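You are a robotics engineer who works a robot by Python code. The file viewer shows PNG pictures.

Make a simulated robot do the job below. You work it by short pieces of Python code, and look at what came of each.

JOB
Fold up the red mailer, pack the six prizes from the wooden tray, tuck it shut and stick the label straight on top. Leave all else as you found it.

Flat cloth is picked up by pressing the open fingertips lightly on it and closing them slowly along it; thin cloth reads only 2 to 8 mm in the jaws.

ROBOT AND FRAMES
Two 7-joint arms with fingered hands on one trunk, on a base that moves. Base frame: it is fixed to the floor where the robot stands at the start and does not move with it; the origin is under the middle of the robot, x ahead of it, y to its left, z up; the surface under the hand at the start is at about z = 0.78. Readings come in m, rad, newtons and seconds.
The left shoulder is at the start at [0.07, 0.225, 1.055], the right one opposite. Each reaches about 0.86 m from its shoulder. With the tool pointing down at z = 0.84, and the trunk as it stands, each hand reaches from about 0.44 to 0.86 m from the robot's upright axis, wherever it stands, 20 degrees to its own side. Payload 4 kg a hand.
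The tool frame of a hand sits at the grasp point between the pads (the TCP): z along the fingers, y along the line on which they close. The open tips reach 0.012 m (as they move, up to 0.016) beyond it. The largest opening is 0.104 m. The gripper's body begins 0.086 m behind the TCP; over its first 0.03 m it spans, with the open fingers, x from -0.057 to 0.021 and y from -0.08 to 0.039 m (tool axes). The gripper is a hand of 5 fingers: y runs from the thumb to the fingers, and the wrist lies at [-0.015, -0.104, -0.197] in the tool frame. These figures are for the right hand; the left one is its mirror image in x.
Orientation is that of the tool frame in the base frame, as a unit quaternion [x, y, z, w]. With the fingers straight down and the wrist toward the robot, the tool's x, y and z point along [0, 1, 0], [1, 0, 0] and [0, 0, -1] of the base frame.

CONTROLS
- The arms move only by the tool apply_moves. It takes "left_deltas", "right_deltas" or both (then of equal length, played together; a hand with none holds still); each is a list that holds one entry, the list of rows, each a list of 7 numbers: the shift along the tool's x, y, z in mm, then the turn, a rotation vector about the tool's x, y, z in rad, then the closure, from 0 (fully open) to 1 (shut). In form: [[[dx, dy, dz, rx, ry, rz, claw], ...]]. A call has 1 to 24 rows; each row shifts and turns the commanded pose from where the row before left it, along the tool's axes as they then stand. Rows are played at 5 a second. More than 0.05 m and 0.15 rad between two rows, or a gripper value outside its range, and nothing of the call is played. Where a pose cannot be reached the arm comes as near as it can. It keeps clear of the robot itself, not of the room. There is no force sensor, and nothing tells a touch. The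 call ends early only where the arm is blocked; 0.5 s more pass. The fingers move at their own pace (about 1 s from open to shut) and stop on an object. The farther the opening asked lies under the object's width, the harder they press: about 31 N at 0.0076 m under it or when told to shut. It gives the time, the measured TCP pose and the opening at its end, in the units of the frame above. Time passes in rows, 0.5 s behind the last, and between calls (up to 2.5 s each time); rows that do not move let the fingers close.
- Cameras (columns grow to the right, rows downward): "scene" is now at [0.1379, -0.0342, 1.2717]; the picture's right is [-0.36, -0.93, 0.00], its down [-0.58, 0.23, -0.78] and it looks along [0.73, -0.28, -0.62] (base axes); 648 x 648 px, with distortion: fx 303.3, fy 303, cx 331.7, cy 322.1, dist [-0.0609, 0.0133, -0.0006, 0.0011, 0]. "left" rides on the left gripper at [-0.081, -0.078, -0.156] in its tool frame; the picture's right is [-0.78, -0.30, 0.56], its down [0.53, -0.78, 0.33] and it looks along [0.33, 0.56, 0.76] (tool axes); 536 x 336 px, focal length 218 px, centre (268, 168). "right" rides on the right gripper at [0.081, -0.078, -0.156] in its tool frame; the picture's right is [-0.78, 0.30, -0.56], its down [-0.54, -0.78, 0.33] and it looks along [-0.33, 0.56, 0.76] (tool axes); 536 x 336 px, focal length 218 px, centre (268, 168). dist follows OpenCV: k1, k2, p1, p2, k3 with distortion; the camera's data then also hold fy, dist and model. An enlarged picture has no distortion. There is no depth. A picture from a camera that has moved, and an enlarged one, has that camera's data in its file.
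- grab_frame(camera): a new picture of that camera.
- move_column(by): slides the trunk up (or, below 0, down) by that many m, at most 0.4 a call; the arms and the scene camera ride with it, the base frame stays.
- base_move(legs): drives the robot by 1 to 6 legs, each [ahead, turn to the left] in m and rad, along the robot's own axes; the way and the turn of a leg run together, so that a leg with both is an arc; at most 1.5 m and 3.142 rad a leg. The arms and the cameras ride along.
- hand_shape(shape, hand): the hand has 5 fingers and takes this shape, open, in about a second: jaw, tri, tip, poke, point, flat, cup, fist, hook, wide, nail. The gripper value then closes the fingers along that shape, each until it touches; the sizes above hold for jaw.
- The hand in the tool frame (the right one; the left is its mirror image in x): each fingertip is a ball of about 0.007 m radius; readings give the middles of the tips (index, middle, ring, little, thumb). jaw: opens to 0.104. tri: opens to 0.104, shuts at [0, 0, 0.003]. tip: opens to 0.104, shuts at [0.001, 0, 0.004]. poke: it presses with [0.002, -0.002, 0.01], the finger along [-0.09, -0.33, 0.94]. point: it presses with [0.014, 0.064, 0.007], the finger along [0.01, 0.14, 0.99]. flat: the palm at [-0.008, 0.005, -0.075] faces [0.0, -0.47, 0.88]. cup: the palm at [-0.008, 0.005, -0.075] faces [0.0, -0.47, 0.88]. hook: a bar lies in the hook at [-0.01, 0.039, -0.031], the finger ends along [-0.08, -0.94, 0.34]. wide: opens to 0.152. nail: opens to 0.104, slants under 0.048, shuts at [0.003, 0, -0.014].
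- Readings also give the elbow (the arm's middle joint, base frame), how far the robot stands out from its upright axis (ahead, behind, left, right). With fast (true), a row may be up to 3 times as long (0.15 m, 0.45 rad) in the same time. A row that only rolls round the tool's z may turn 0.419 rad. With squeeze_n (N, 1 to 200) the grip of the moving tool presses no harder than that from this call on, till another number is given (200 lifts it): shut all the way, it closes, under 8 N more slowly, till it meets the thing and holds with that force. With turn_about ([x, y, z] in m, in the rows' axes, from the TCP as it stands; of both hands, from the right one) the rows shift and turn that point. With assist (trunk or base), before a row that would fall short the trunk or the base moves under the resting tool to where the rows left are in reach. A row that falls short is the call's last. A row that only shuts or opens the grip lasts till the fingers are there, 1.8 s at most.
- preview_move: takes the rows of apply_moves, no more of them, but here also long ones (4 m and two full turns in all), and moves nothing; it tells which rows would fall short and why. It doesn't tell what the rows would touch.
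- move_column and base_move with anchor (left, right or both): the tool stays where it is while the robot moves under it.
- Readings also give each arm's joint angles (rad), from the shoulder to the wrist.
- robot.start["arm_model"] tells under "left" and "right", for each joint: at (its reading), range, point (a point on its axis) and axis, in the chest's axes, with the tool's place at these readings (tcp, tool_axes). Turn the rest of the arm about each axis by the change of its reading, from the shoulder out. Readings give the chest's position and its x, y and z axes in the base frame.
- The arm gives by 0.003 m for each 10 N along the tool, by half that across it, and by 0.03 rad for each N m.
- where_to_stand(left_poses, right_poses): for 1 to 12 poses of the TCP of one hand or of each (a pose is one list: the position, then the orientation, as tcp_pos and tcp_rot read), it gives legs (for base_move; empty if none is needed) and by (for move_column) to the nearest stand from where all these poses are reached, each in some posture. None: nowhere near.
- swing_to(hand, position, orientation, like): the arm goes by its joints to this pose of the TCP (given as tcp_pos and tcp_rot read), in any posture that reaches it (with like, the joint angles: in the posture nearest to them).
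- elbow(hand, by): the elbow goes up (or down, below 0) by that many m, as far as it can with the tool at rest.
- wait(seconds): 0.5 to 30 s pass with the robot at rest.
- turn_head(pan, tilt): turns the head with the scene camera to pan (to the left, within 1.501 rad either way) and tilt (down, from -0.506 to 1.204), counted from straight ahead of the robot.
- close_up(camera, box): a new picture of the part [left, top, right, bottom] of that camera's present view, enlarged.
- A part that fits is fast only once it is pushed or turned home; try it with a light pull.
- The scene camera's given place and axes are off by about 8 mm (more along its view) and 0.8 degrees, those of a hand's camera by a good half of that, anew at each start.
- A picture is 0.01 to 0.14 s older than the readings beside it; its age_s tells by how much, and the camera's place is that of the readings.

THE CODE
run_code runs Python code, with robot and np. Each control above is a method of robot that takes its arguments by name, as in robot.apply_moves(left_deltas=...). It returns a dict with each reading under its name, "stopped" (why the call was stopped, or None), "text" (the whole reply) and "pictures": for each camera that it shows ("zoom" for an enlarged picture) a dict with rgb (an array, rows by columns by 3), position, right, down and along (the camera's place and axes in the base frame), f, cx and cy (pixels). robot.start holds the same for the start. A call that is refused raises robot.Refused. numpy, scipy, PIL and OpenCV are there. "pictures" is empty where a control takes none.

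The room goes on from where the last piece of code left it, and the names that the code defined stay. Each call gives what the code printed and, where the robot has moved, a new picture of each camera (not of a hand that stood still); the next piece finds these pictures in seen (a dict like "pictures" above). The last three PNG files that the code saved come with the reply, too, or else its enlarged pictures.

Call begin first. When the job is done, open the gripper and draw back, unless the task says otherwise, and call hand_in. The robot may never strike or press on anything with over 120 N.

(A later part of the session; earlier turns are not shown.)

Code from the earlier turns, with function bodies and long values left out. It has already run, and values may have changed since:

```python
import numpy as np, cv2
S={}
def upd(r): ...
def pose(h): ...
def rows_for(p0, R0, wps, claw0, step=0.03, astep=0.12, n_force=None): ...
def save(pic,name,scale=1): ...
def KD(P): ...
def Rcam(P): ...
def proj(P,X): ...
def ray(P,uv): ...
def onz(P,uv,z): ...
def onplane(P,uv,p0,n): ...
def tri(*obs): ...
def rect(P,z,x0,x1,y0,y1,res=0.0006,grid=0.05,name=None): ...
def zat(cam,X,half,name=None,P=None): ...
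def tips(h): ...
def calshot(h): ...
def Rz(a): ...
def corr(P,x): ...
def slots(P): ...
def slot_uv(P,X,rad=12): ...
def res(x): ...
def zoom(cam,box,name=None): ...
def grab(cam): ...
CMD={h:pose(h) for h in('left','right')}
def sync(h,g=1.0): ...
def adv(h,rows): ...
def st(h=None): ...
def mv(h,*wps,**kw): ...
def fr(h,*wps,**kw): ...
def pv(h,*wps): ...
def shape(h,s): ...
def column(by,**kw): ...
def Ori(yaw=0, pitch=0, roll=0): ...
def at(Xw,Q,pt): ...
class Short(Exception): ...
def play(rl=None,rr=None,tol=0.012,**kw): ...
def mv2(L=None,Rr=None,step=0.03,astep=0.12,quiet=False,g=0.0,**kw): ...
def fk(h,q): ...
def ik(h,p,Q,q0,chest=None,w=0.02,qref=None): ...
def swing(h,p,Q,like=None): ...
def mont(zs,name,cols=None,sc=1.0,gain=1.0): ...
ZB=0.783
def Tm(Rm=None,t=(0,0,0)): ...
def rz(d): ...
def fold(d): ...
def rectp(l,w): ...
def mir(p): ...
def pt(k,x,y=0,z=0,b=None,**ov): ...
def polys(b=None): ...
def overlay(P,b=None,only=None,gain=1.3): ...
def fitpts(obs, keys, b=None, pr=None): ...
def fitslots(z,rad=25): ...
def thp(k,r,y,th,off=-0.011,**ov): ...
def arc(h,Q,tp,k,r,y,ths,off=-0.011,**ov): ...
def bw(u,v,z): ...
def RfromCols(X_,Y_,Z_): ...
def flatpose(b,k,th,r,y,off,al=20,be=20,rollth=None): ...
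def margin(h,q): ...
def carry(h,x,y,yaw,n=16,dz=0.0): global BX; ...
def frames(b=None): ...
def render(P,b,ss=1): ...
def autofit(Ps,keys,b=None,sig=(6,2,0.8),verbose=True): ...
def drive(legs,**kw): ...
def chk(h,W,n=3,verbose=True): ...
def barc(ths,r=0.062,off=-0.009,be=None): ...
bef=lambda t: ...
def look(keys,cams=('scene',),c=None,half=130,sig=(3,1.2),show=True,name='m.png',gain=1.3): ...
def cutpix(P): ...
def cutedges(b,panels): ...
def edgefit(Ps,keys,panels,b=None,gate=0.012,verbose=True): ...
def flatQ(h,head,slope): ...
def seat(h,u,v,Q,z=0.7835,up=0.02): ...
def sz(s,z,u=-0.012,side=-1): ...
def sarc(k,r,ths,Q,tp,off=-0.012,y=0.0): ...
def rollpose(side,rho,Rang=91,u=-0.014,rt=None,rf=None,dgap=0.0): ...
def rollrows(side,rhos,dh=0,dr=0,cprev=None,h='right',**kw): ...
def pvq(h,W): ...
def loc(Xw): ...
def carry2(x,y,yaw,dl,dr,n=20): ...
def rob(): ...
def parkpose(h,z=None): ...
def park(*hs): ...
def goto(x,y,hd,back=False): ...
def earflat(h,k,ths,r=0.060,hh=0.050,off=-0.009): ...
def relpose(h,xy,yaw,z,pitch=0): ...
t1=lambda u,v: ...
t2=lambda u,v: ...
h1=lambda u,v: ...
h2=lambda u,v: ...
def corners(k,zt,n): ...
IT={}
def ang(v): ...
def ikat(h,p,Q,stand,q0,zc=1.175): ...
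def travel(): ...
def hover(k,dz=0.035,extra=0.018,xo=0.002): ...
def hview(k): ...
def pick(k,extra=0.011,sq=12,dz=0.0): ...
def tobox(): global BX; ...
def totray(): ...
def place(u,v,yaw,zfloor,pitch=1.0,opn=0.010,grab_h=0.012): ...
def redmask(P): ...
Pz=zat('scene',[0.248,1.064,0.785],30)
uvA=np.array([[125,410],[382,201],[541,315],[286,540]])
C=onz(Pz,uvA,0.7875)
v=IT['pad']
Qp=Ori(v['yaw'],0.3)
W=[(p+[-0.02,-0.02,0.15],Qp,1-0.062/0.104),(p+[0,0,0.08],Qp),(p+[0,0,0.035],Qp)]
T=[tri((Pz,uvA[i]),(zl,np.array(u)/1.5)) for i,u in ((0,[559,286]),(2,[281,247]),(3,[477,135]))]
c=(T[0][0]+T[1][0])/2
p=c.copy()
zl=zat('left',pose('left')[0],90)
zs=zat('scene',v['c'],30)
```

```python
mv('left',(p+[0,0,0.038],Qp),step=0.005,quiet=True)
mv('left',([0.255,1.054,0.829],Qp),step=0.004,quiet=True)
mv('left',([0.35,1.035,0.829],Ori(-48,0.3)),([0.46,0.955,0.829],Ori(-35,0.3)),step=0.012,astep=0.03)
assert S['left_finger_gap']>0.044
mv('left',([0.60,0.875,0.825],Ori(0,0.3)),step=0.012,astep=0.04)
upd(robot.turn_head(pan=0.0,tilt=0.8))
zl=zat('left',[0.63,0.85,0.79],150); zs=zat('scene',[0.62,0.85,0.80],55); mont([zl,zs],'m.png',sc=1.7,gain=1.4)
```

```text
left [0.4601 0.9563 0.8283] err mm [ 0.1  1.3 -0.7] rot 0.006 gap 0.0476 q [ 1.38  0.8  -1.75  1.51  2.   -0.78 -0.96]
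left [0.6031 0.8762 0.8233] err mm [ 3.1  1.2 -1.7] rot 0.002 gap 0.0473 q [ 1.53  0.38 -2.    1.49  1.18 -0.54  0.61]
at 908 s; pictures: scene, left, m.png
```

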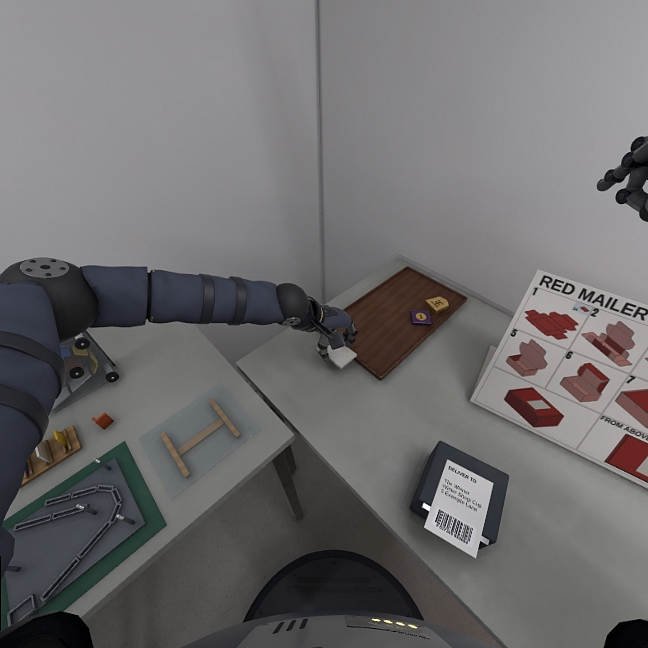

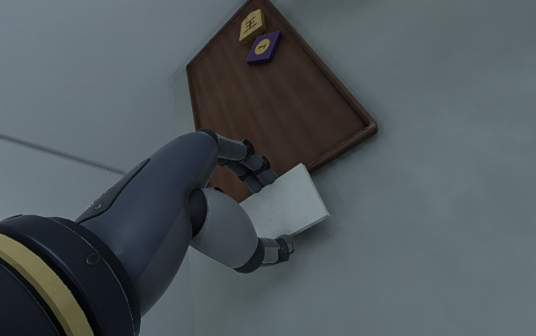

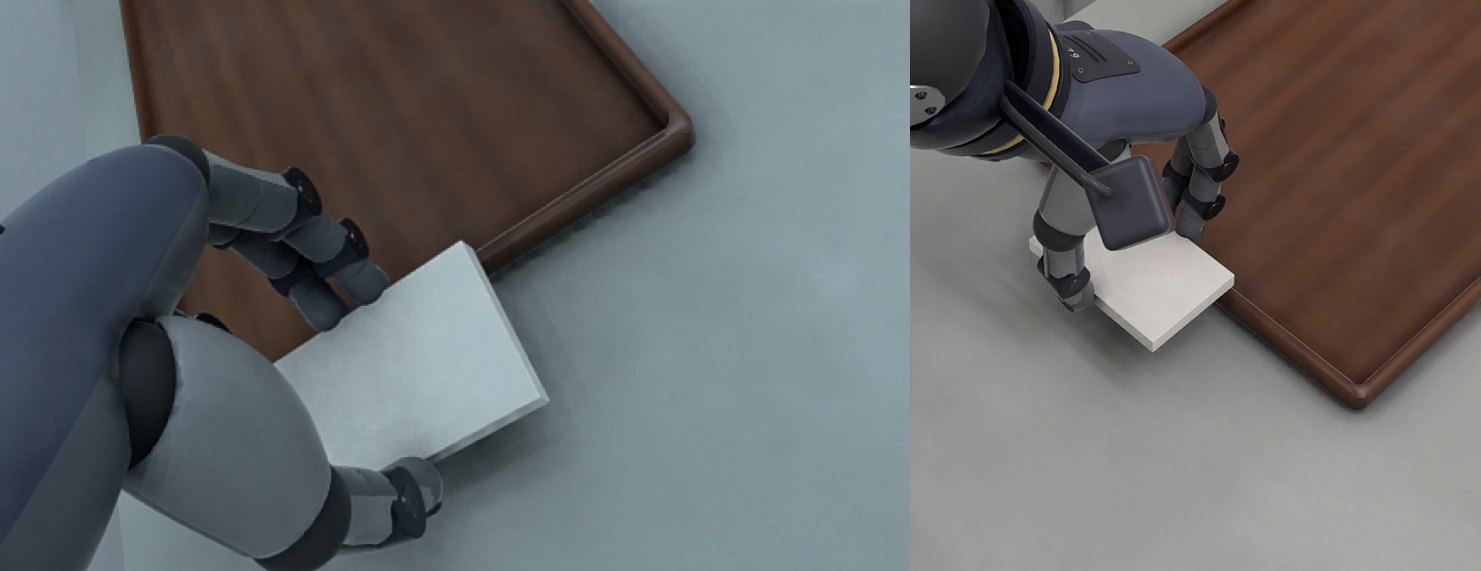

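```python
X,e=tri((zl,[393.5,73]),(zs,[510.8,434.7])); print(X,e)
print(onz(zs,np.array([[(1233-910)/0.881,289/0.881]]),X[2]))
xr=X[0]-0.003
Q0=Ori(0,0.3)
mv('left',([xr+0.001,0.87,0.825],Q0),step=0.008,quiet=True)
mv('left',([xr+0.001,0.87,0.810],Q0),(None,None,None,2),step=0.005)
for zc in (0.806,0.803,0.801):
    mv('left',([xr+0.001,0.87,zc],Q0,None,2),(None,None,None,2))
zl=zat('left',pose('left')[0],90); zs=zat('scene',pose('left')[0],30); mont([zl,zs],'m.png',sc=1.5,gain=1.3)
```

```text
[0.63737989 0.76610322 0.7934159 ] [0.0002, 0.0002]
[[0.63581621 0.84042537 0.7934159 ]]
left [0.6358 0.8725 0.8081] err mm [ 0.4  2.5 -1.9] rot 0.003 gap 0.0475 q [ 1.5   0.26 -2.01  1.32  1.27 -0.5   0.53]
left [0.6361 0.8722 0.8075] err mm [0.7 2.2 1.5] rot 0.004 gap 0.0465 q [ 1.5   0.26 -2.01  1.32  1.27 -0.5   0.52]
left [0.6354 0.8712 0.8051] err mm [0.  1.2 2.1] rot 0.004 gap 0.0466 q [ 1.49  0.26 -2.01  1.31  1.27 -0.5   0.52]
left [0.6375 0.872  0.8051] err mm [2.1 2.  4.1] rot 0.005 gap 0.0469 q [ 1.49  0.25 -2.01  1.31  1.26 -0.5   0.52]
at 913 s; pictures: scene, left, m.png
```

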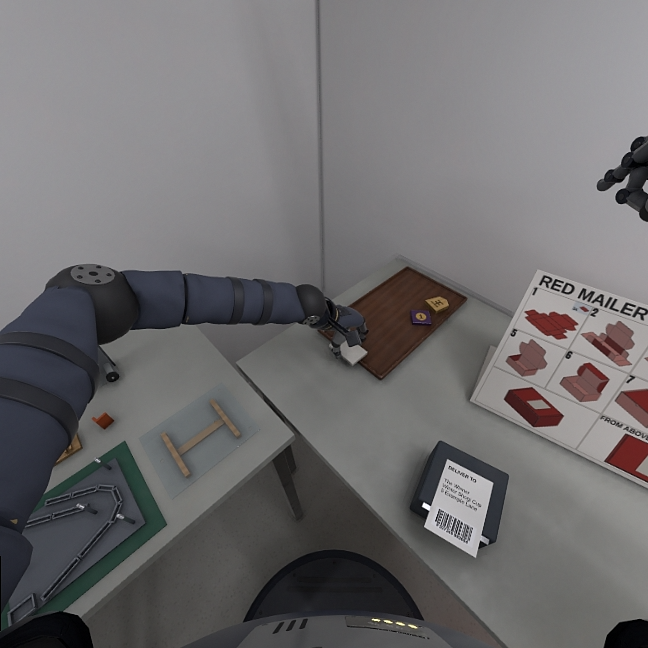

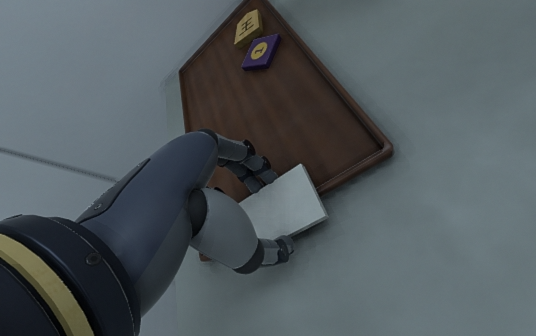

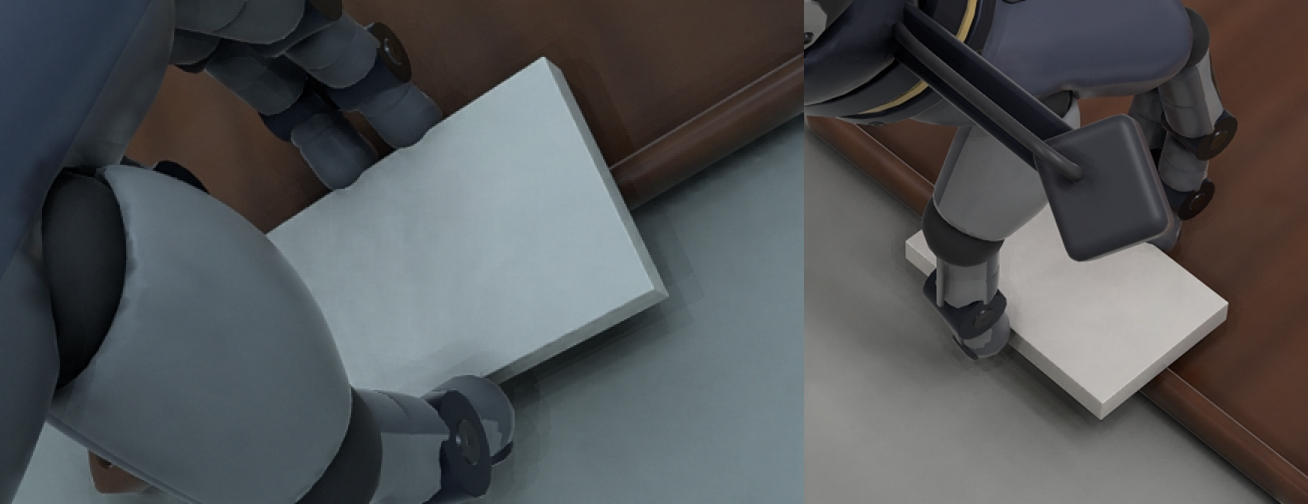

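```python
mv('left',(None,None,1.0,4),(None,None,None,3),squeeze_n=1.5)
mv('left',([xr+0.001,0.87,0.8002],Q0,None,2),(None,None,None,4))
mv('left',(None,None,1.0,4),(None,None,None,3),squeeze_n=9)
zl0=zat('left',pose('left')[0],90)
mv('left',([xr+0.001,0.87,0.825],Q0),step=0.005); print(S['left_fingertips'])
zl=zat('left',pose('left')[0],90); zs=zat('scene',pose('left')[0],30); mont([zl,zs],'m.png',sc=1.5,gain=1.3)
```

```text
left [0.6371 0.8725 0.8013] err mm [1.7 2.5 0.3] rot 0.004 gap 0.0475 q [ 1.49  0.25 -2.01  1.31  1.26 -0.5   0.52]
left [0.6365 0.8711 0.8008] err mm [1.1 1.1 0.6] rot 0.004 gap 0.0478 q [ 1.48  0.25 -2.01  1.3   1.26 -0.49  0.52]
left [0.6363 0.8712 0.8003] err mm [0.9 1.2 0.1] rot 0.001 gap 0.0463 q [ 1.48  0.25 -2.01  1.3   1.26 -0.49  0.52]
left [0.6351 0.8718 0.8238] err mm [-0.3  1.8 -1.2] rot 0.004 gap 0.0461 q [ 1.52  0.27 -1.99  1.35  1.28 -0.53  0.52]
[[-0.0095, 0.0279, 0.0037], [0.0096, 0.0298, 0.0038], [0.0254, -0.0054, -0.0653], [0.0372, -0.0058, -0.0698], [0.0008, -0.0332, 0.0029]]
at 919 s; pictures: scene, left, m.png
```

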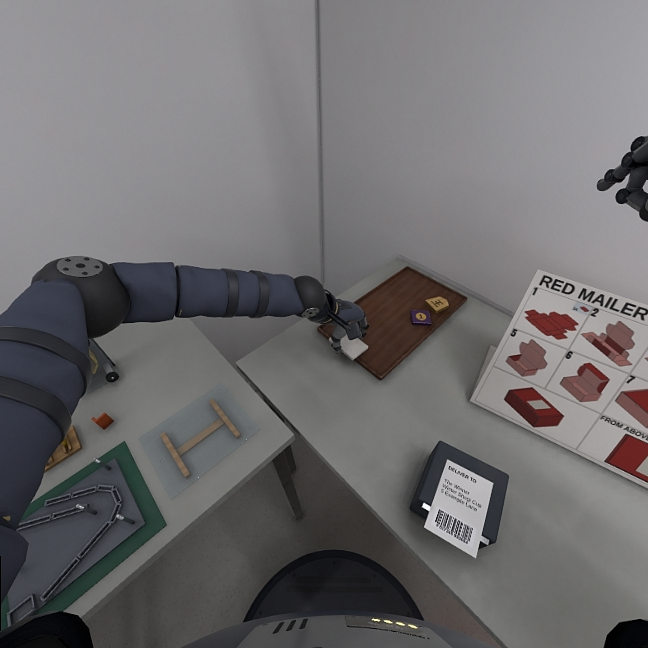

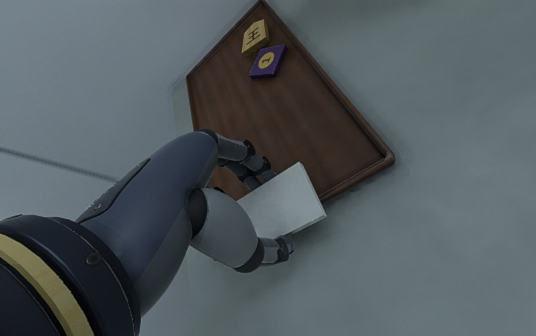

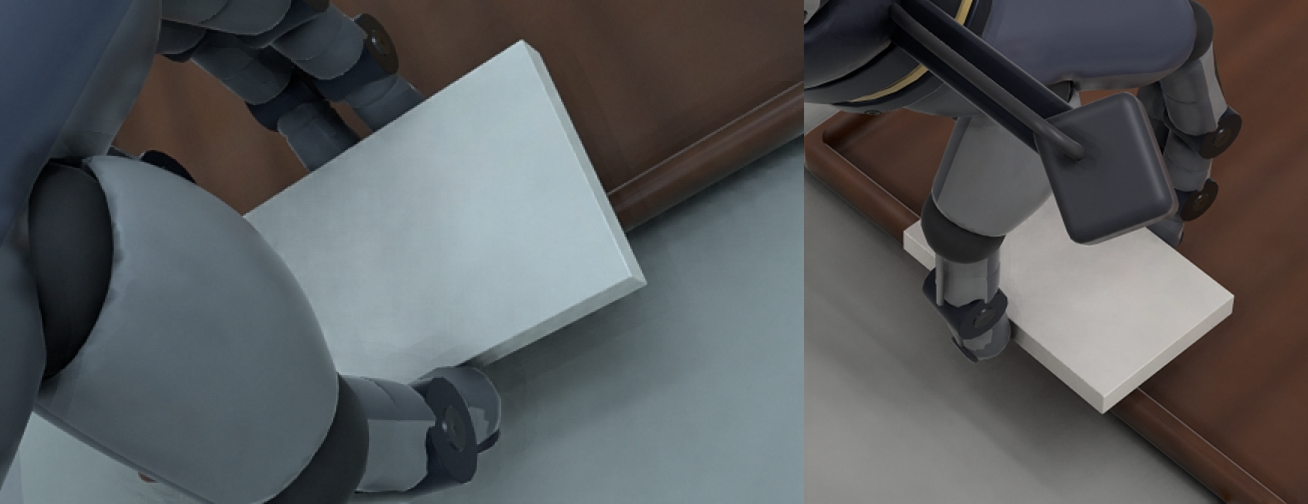

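```python
mv('left',([0.635,0.87,0.92],Q0),step=0.015,quiet=True)
drive([[-0.18,0]]); print(S['left_finger_gap'],pose('left')[0])
assert S['left_finger_gap']>0.043
W=[([0.56,0.55,0.93],Ori(-35,0.3)),([0.57,0.40,0.93],Ori(-55,0.3))]
t=pvq('left',W); print(t)
if 'every' in t:
    mv('left',*W,step=0.02,astep=0.06)
print(S['left_elbow']); save(np.zeros((8,8,3)),'m.png')
```

```text
base [0.0641, 0.3292, 0.789] chest [0.0611, 0.33, 1.1733]
0.0459 [0.5082 0.743  0.9215]
every row is in reach
left [0.5701 0.4008 0.9272] err mm [ 0.1  0.8 -2.8] rot 0.006 gap 0.0459 q [ 1.44 -0.36 -1.57  1.05  1.71 -0.94 -0.43]
[0.2593, 0.658, 1.1322]
at 927 s; pictures: scene, right, left, m.png
```

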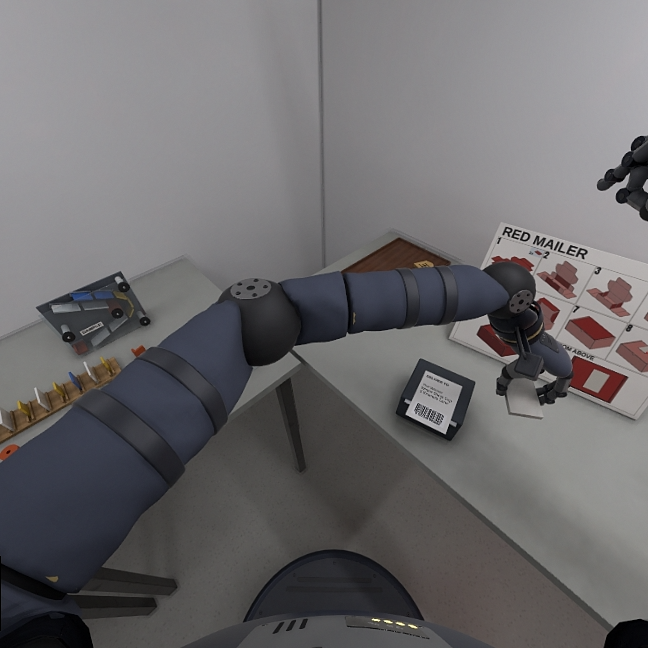

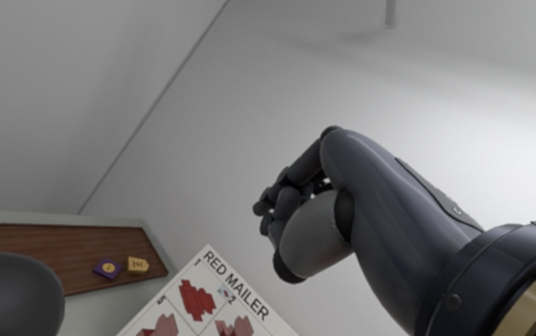

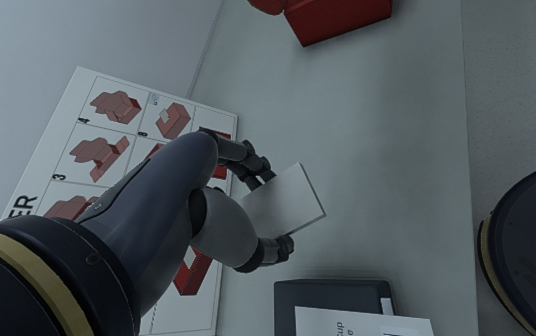

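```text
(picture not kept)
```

```python
r=drive([[0,np.radians(-42)-rob()[2]]],anchor='left'); print(r['text'][:200]); st('left')
upd(robot.turn_head(pan=0.1,tilt=0.72))
b,Ps=look(['x','y','yaw'],('scene',),c=pt('base',0,0.0,0.10),half=110,sig=(3,1.5,),show=False); BX=b
save(np.zeros((8,8,3)),'m.png')
```

```text
base [0.0608, 0.333, -0.76] chest [0.0625, 0.3319, 1.1764]
clock: 939.6
left_tcp_pos: [0.5724, 0.3854, 0.9276]
left_tcp_rot: [0.958, 0.286, 0.002, 0.005]
left_finger_gap: 0.0459
left_shape: tri
left_fingertips: [[-0.0095, 0.0279, 0.0037], [0.0096, 0.0298, 0.0
left [0.5724 0.3854 0.9276] err mm [0. 0. 0.] rot 0.0 gap 0.0459 q [ 1.59  2.03 -1.81  2.41  1.26 -0.78  0.23]
{'x': 0.5892, 'y': -0.0863, 'yaw': -1.4} cost 193
at 941 s; pictures: scene, right, left, m.png
```

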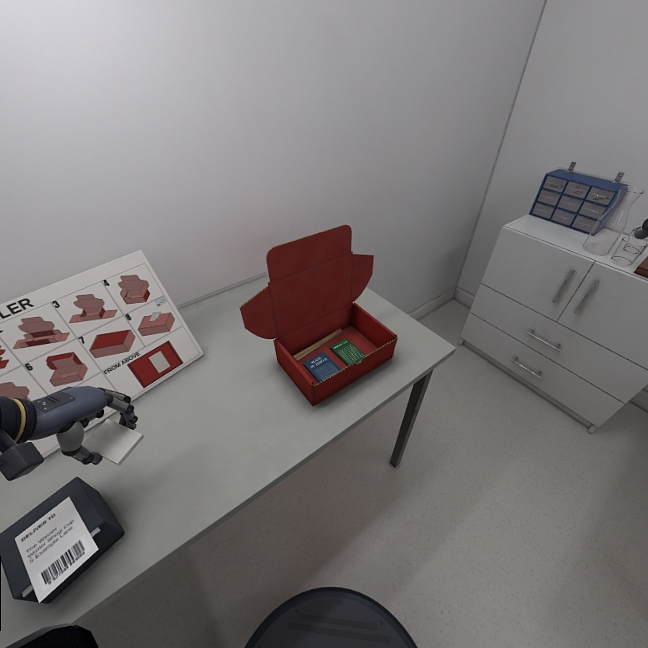

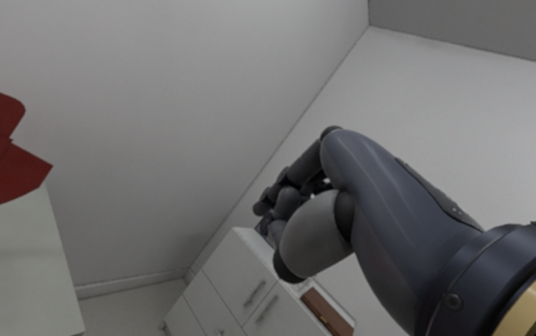

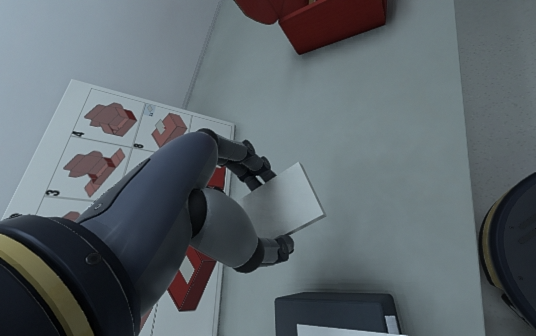

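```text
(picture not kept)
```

```python
mv('left',([0.56,0.20,0.945],Ori(-75,0.3)),step=0.025,astep=0.07,quiet=True)
assert S['left_finger_gap']>0.043
z=place(-0.008,0.043,-90,ZB+0.009,pitch=0.3,grab_h=0.0125,opn=0.014)
```

```text
left [ 0.5829 -0.0439  0.826 ] err mm [ 0.6 -0.8  1. ] rot 0.002 gap 0.0459 q [ 1.39  0.53 -1.76  1.32  1.51 -0.6  -0.04]
left [ 0.5815 -0.0433  0.8034] err mm [-0.8 -0.2 -1.6] rot 0.002 gap 0.0459 q [ 1.35  0.52 -1.76  1.28  1.5  -0.57 -0.05]
at 956 s; pictures: scene, left, m.png
```

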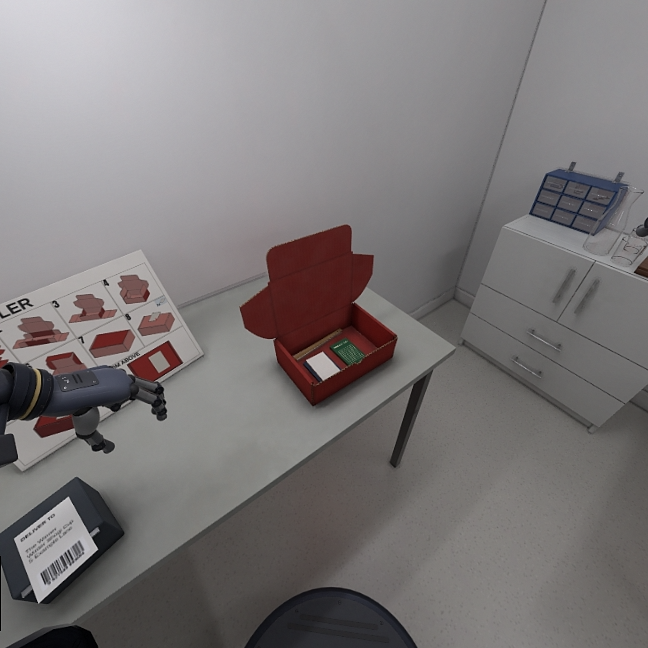

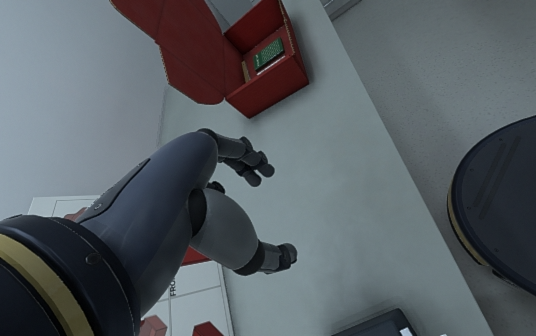

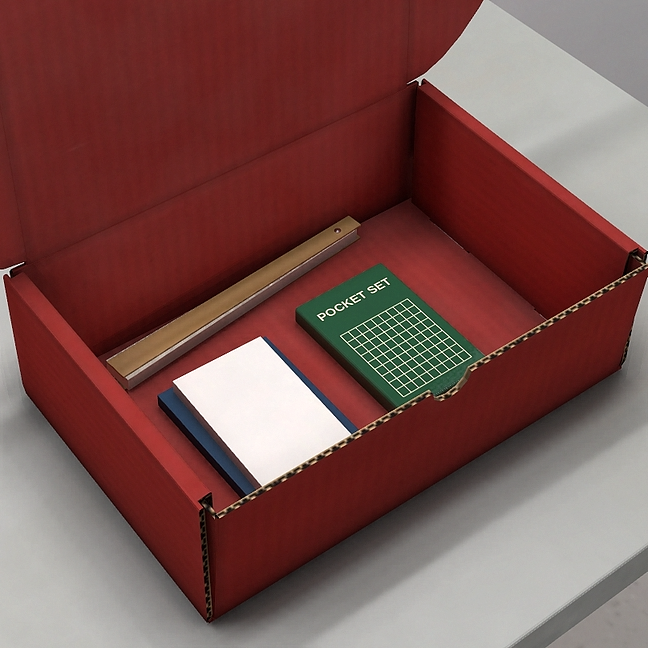

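```python
p,Qc=CMD['left']
W=[relpose('left',(0.28,0.40),-25,0.98)]
t=pvq('left',W); print(t); assert 'every' in t
fr('left',*W,quiet=True)
goto(0.22,0.29,-35)
def routes(k,u,v_):
    it=IT[k]; Qk=Ori(it['yaw'],0.3); p=it['c'].copy(); p[2]=0.796
    go=[([0.62,0.70,0.96],Ori(-15,0.3)),(p+[-0.06,0.03,0.13],Qk),(p+[0,0,0.05],Qk),(p,Qk)]
    Qb=Ori(BX['yaw']-90,0.3)
    back=[(p+[-0.02,0.01,0.10],Qk),([0.64,0.72,0.92],Ori(-20,0.3)),([0.66,0.45,0.92],Ori(-45,0.3)),([0.58,0.20,0.94],Ori(-75,0.3)),(bw(-0.03,v_+0.10,0.95),Qb),(bw(u,v_,0.92),Qb),(bw(u,v_,0.81),Qb)]
    return go,back
for k in ('medal','king'):
    go,back=routes(k,-0.01,-0.04); print(k,pvq('left',go+back))
upd(robot.turn_head(pan=0.7,tilt=0.6)); print({k:S[k] for k in S if 'stands' in k or 'out' in k})
```

```text
every row is in reach
[[0.0, 0.51], [0.16, 0.0], [0.0, -0.35]]
base [0.2194, 0.292, -0.6] chest [0.2207, 0.2905, 1.1685]
medal left hand would fall short: row 1, 2, 3, 8, 9, 10, 11, 12, 13 (row 1: joint 2 at its end (1 is at the shoulder); short by 0.149 m and 0.471 
king left hand would fall short: row 1, 2, 4, 5, 6, 7, 8, 9, 10, 11 (row 1: joint 2 at its end (1 is at the shoulder); short by 0.149 m and 0.471
{'stands out': [0.515, 0.27, 0.561, 0.624], "left joints allow a turn about the tool's z of": [2.443, -0.175], "right joints allow a turn about the tool's z of": [1.92, -0.349], 'right hand out of reach, approached as far as the arm can': 'row 19 (row 19: joint 4 at its end (1 is at the shoulder); short by 0.019 m and 0.035 rad)', 'left hand out of reach, approached as far as the arm can': 'row 16 (row 16: joint 4 at its end (1 is at the shoulder); short by 0.025 m and 0.105 rad)'}
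at 963 s; pictures: scene, right, left
```

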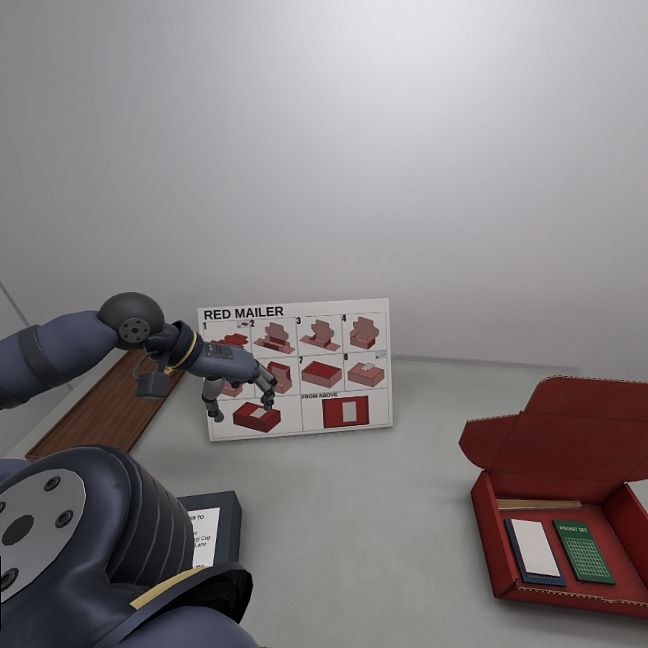

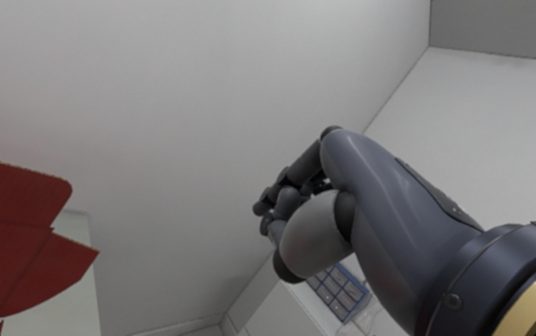

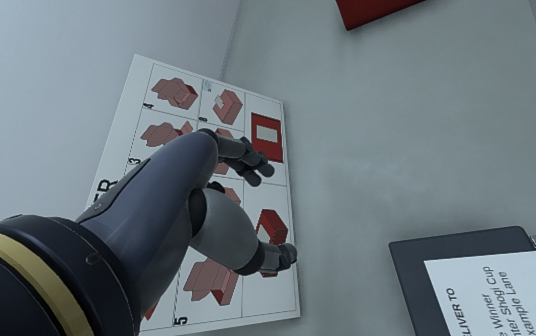

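```python
def carrypose(): return relpose('left',(0.395,0.19),-65,0.95,0.3)
drive([[-0.07,0]])
W=[carrypose()]; t=pvq('left',W); print(t); assert 'every' in t
fr('left',*W)
print(rob())
x0,y0,a0=rob()
goto(0.25,0.42,5)
upd(robot.turn_head(pan=0.3,tilt=0.7)); st('left')
P=zat('scene',[0.90,0.81,0.79],35); save(np.clip(rect(P,0.797,0.80,1.0,0.72,0.90,res=0.0003,grid=0.02)*1.5,0,255),'m.png')
```

```text
base [0.1613, 0.3314, -0.609] chest [0.1643, 0.3303, 1.1701]
every row is in reach
left [0.5966 0.2626 0.9536] err mm [-0.7  0.5  3.6] rot 0.007 gap 0.0643 q [ 1.6   1.31 -1.67  2.28  1.66 -0.87 -0.21]
(np.float64(0.1625), np.float64(0.3321), np.float64(-0.6045896144667914))
[[0.0, 1.39], [0.12, 0.0], [0.0, -0.7]]
base [0.2511, 0.4152, 0.103] chest [0.2491, 0.4188, 1.1684]
left [0.6249 0.6476 0.9534] err mm [-0.4 -0.1  0.2] rot 0.0 gap 0.0643 q [ 1.6   1.3  -1.67  2.28  1.66 -0.87 -0.22]
at 975 s; pictures: scene, right, left, m.png
```

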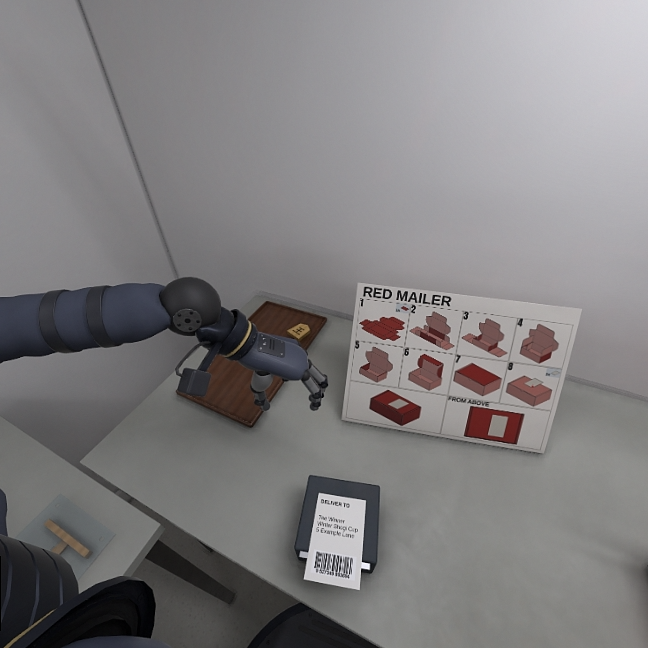

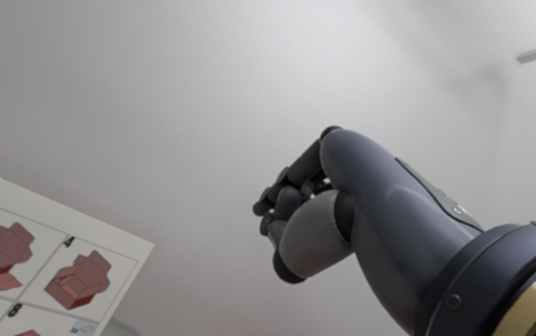

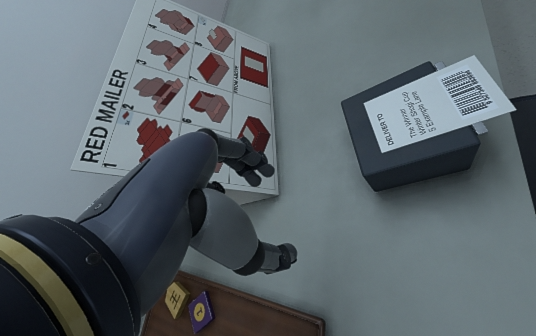

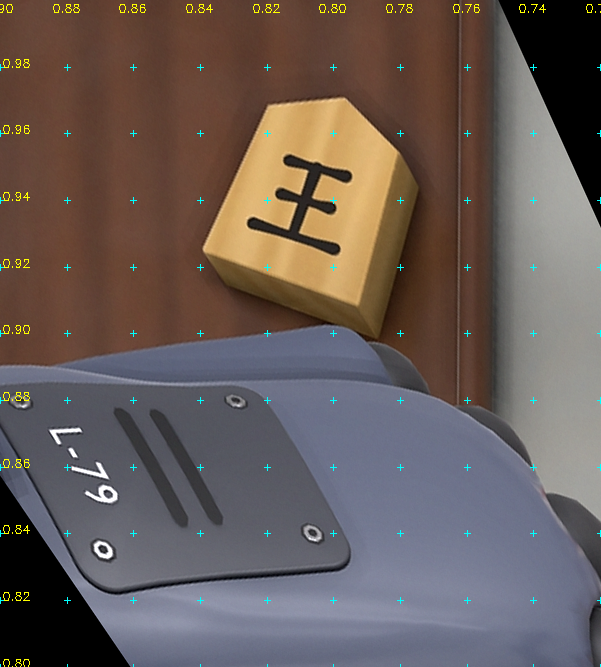

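```python
W=[([0.70,0.80,0.95],Ori(-10,0.3))]; t=pvq('left',W); assert 'every' in t,t
fr('left',*W,quiet=True)
hover('medal',extra=0.014,xo=0.0); hview('medal')
```

```text
left [0.8598 0.8091 0.8338] err mm [-0.4 -1.   2.8] rot 0.007 gap 0.0643 q [ 1.4   0.8  -1.74  1.46  0.78 -1.18  1.56]
at 980 s; pictures: scene, left, m.png
```

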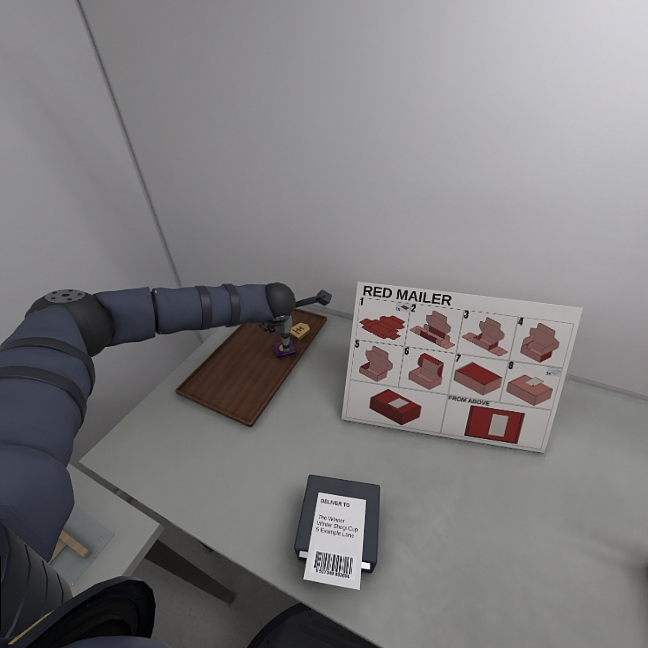

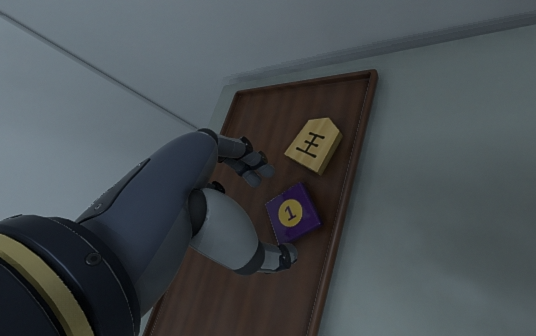

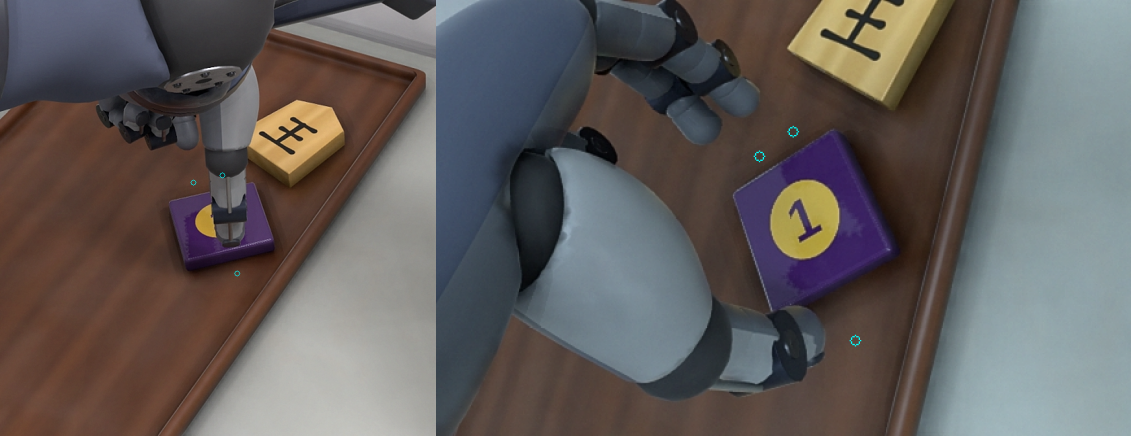

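```python
def pick2(k,sq=9,shift=(0,0,0)):
    v=IT[k]; v['Q']=Ori(v['yaw'],0.3); v['p']=v['p']+v['Q'].apply(shift); v['p'][2]=0.796
    mv('left',(v['p']+[0,0,0.022],v['Q']),(None,None,None,2),quiet=True)
    mv('left',(v['p']+[0,0,0.008],v['Q']),(v['p'],v['Q'],None,3),(None,None,None,2),step=0.010)
    print(tips('left')[[0,1,4]].round(4))
    assert pose('left')[0][2]<0.7995
    mv('left',(None,None,1.0,1),(None,None,None,7),squeeze_n=sq)
    mv('left',(v['p']+[0,0,0.0012],v['Q'],None,2),(None,None,None,3),quiet=True)
    mv('left',(v['p']+[0,0,0.008],v['Q']),step=0.002,quiet=True)
    mv('left',(v['p']+[0,0,0.03],v['Q']),step=0.006); print(S['left_fingertips'])
    z1=zat('left',pose('left')[0],90); z2=zat('scene',pose('left')[0],30); mont([z1,z2],'m.png',sc=1.4,gain=1.5)
pick2('medal',shift=(0,0.003,0))
```

```text
left [0.8621 0.8127 0.797 ] err mm [-0.4  0.6  1. ] rot 0.004 gap 0.0646 q [ 1.31  0.76 -1.74  1.37  0.74 -1.1   1.57]
[[0.8962 0.8325 0.7937]
 [0.8839 0.8446 0.7929]
 [0.8326 0.786  0.7935]]
left [0.8625 0.8126 0.7972] err mm [0.  0.5 1.2] rot 0.005 gap 0.0432 q [ 1.31  0.76 -1.74  1.37  0.74 -1.1   1.58]
left [0.8626 0.8111 0.8261] err mm [ 0.1 -1.   0.1] rot 0.003 gap 0.043 q [ 1.36  0.79 -1.71  1.42  0.77 -1.15  1.54]
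[[-0.0096, 0.0271, 0.0033], [0.0095, 0.0266, 0.0042], [0.0255, -0.0046, -0.0646], [0.0372, -0.0057, -0.0702], [-0.0001, -0.0331, 0.0029]]
at 989 s; pictures: scene, left, m.png
```

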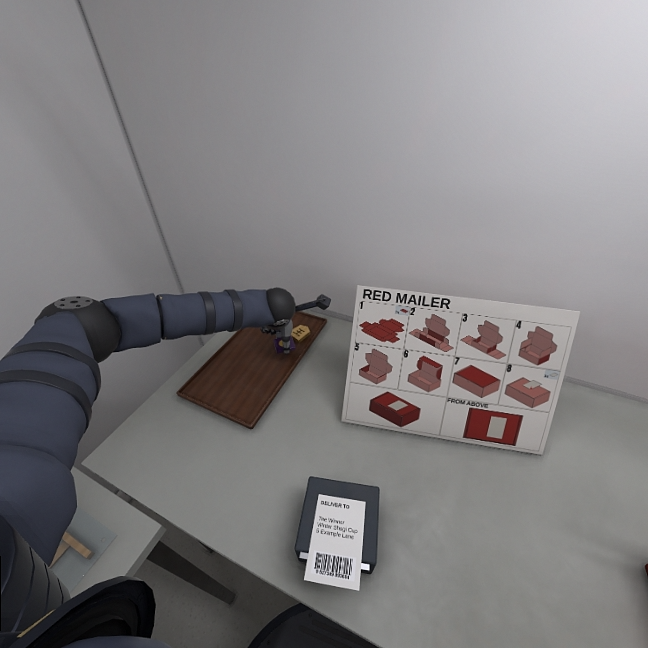

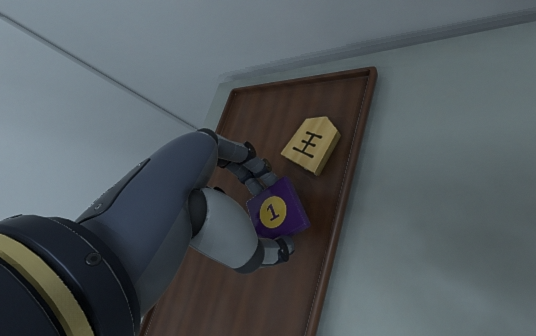

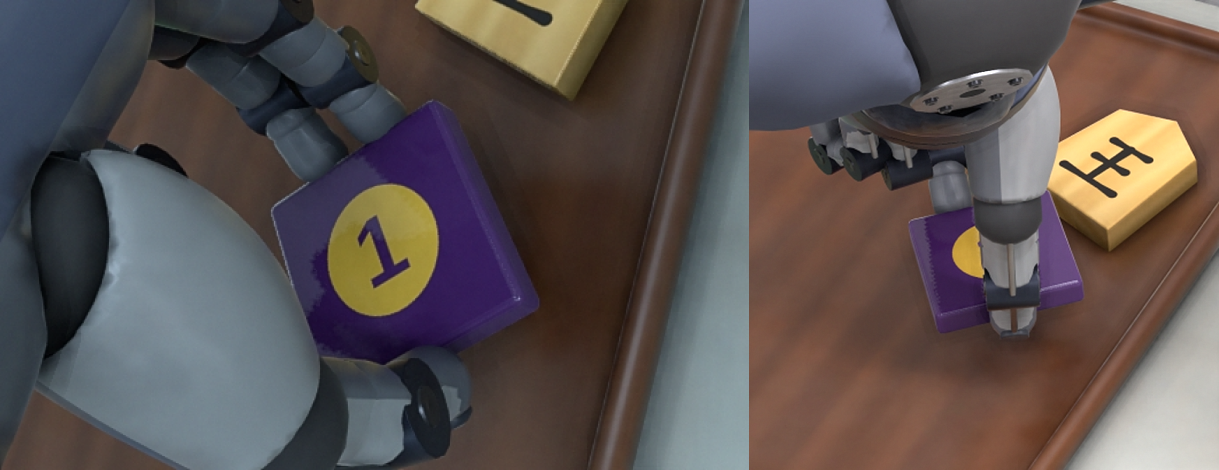

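```python
def tobox2():
    global BX
    p,Q=CMD['left']; W=[([p[0]-0.03,p[1]+0.01,0.90],Q),([0.70,0.80,0.94],Ori(-10,0.3)),carrypose()]
    t=pvq('left',W); assert 'every' in t,t
    mv('left',*W,step=0.025,astep=0.08,quiet=True); sync('left')
    drive([[0,np.radians(-50)-rob()[2]]]); upd(robot.turn_head(pan=0.0,tilt=0.85))
    b,Ps=look(['x','y','yaw'],('scene',),c=pt('base',0,0.0,0.10),half=120,sig=(3,1.5,),show=True); BX=b
    st('left')
tobox2()
def inW(u,v_,z):
    Qb=Ori(BX['yaw']-90,0.3)
    return [([0.55,0.15,0.955],Ori(-80,0.3)),(bw(-0.035,v_+0.10,0.95),Qb),(bw(min(u,0),v_,0.92),Qb),(bw(u,v_,z),Qb)]
print(pvq('left',inW(-0.01,-0.043,0.807)))
```

```text
base [0.2483, 0.4162, -0.869] chest [0.2482, 0.418, 1.1743]
{'x': 0.5903, 'y': -0.0864, 'yaw': -1.5} cost 150
left [0.6488 0.2396 0.9474] err mm [0.3 0.1 0.1] rot 0.0 gap 0.044 q [ 1.56  1.3  -1.66  2.28  1.61 -0.85 -0.19]
every row is in reach
at 1000 s; pictures: scene, right, left, m.png
```

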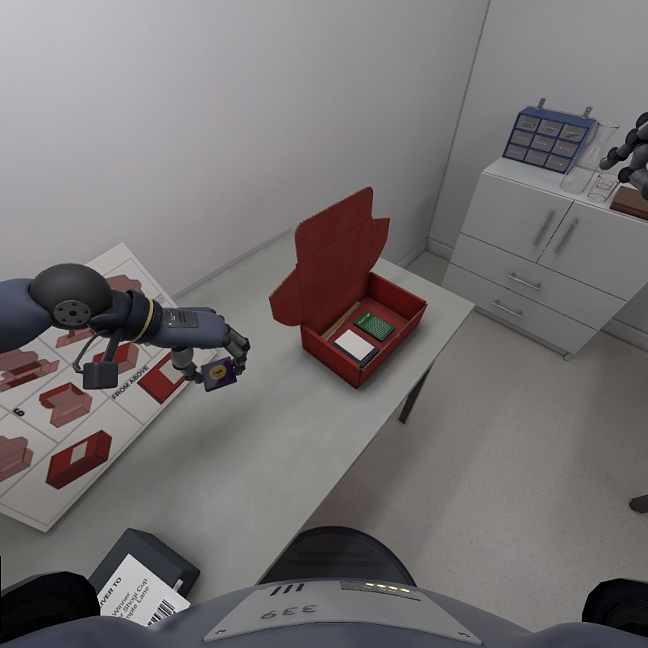

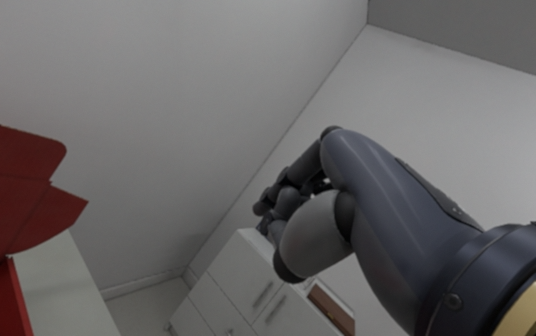

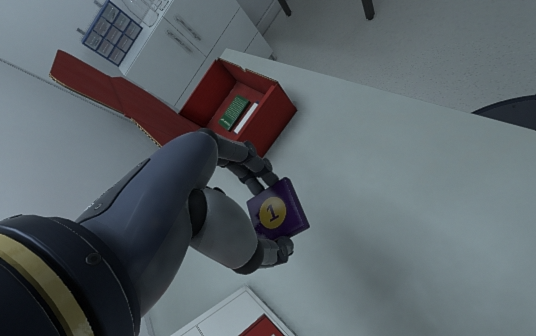

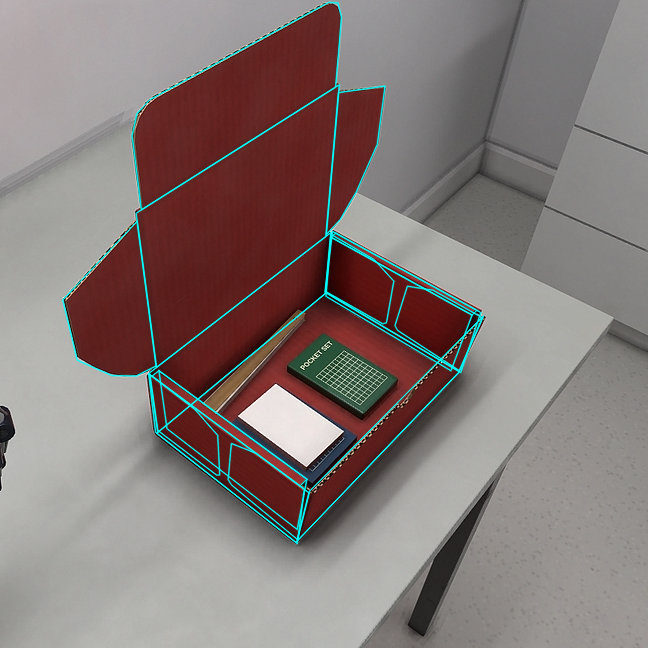

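```python
def place2(u,v_,zfloor,opn=0.012):
    Qb=Ori(BX['yaw']-90,0.3); zt=zfloor+0.0125
    W=inW(u,v_,zt+0.015); t=pvq('left',W); assert 'every' in t,t
    mv('left',*W,step=0.025,astep=0.08); mv('left',(bw(u,v_,zt),Qb),(None,None,None,2),step=0.005)
    assert S['left_finger_gap']>0.03
    c=1-(S['left_finger_gap']+0.005+opn)/0.104
    mv('left',(None,None,c,1),(None,None,None,3),quiet=True)
    mv('left',(bw(u,v_,zt+0.04),Qb),step=0.012,quiet=True)
    fr('left',W[2],W[1],W[0],carrypose(),quiet=True)
    z=zat('scene',pt('base',0,0,0.03),70); save(np.clip(np.array(z['rgb'])*1.4,0,255),'m.png'); return z
z=place2(-0.005,-0.042,ZB+0.011)
```

```text
left [ 0.5835 -0.1296  0.824 ] err mm [-0.7 -1.4  2.5] rot 0.005 gap 0.0429 q [ 1.32  0.07 -1.65  1.06  1.15 -0.74  0.41]
left [ 0.5836 -0.1299  0.8096] err mm [-0.6 -1.7  3.1] rot 0.005 gap 0.0428 q [ 1.29  0.06 -1.66  1.03  1.14 -0.72  0.39]
at 1014 s; pictures: scene, left, m.png
```

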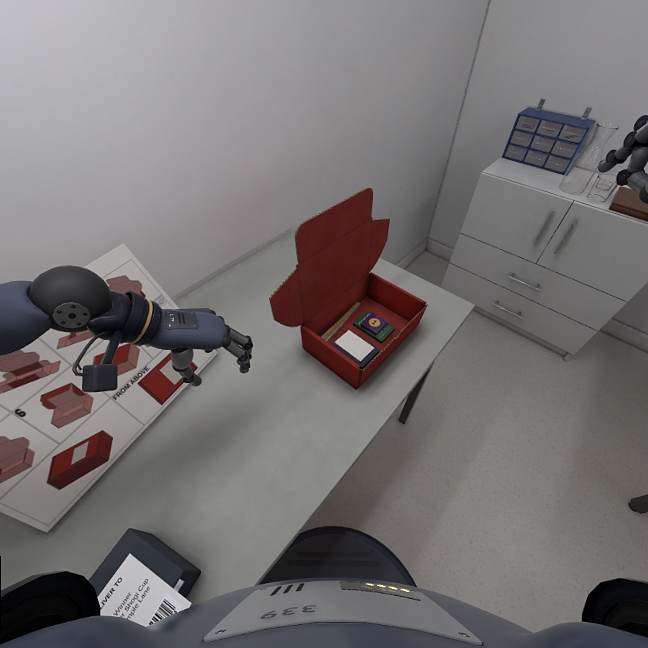

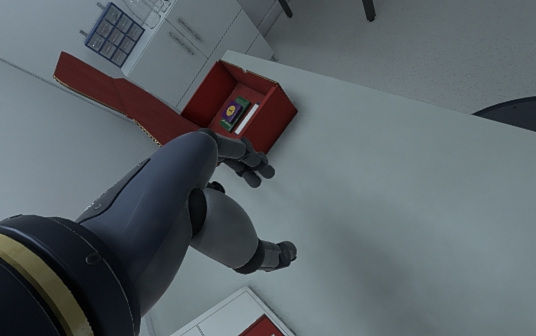

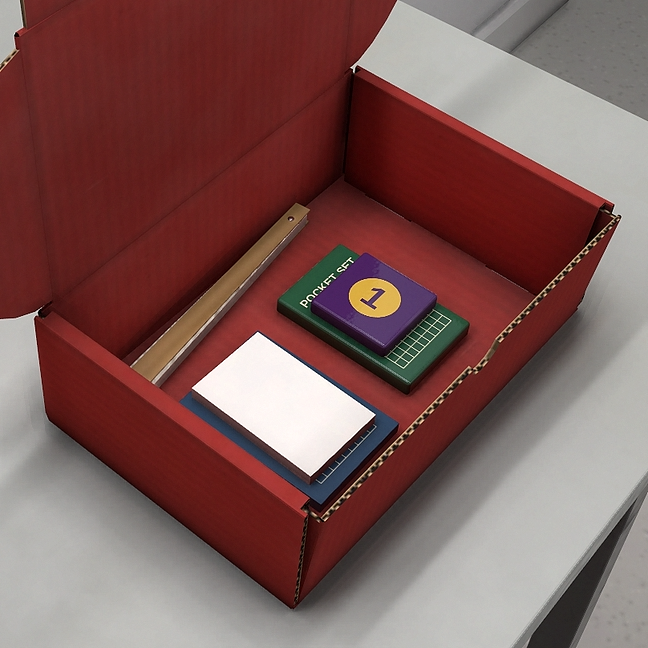

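```python
drive([[0,np.radians(5)-rob()[2]]]); upd(robot.turn_head(pan=0.3,tilt=0.7))
W=[([0.70,0.80,0.95],Ori(-10,0.3))]; t=pvq('left',W); assert 'every' in t,t
fr('left',*W,quiet=True)
hover('king',extra=0.012,xo=0.0); hview('king')
```

```text
base [0.2485, 0.4195, 0.057] chest [0.2492, 0.4176, 1.178]
left [0.9438 0.8046 0.8292] err mm [ 0.5 -0.8 -1.8] rot 0.005 gap 0.0717 q [ 1.3   0.71 -1.55  0.84  1.78 -0.69 -0.42]
at 1023 s; pictures: scene, right, left, m.png
```

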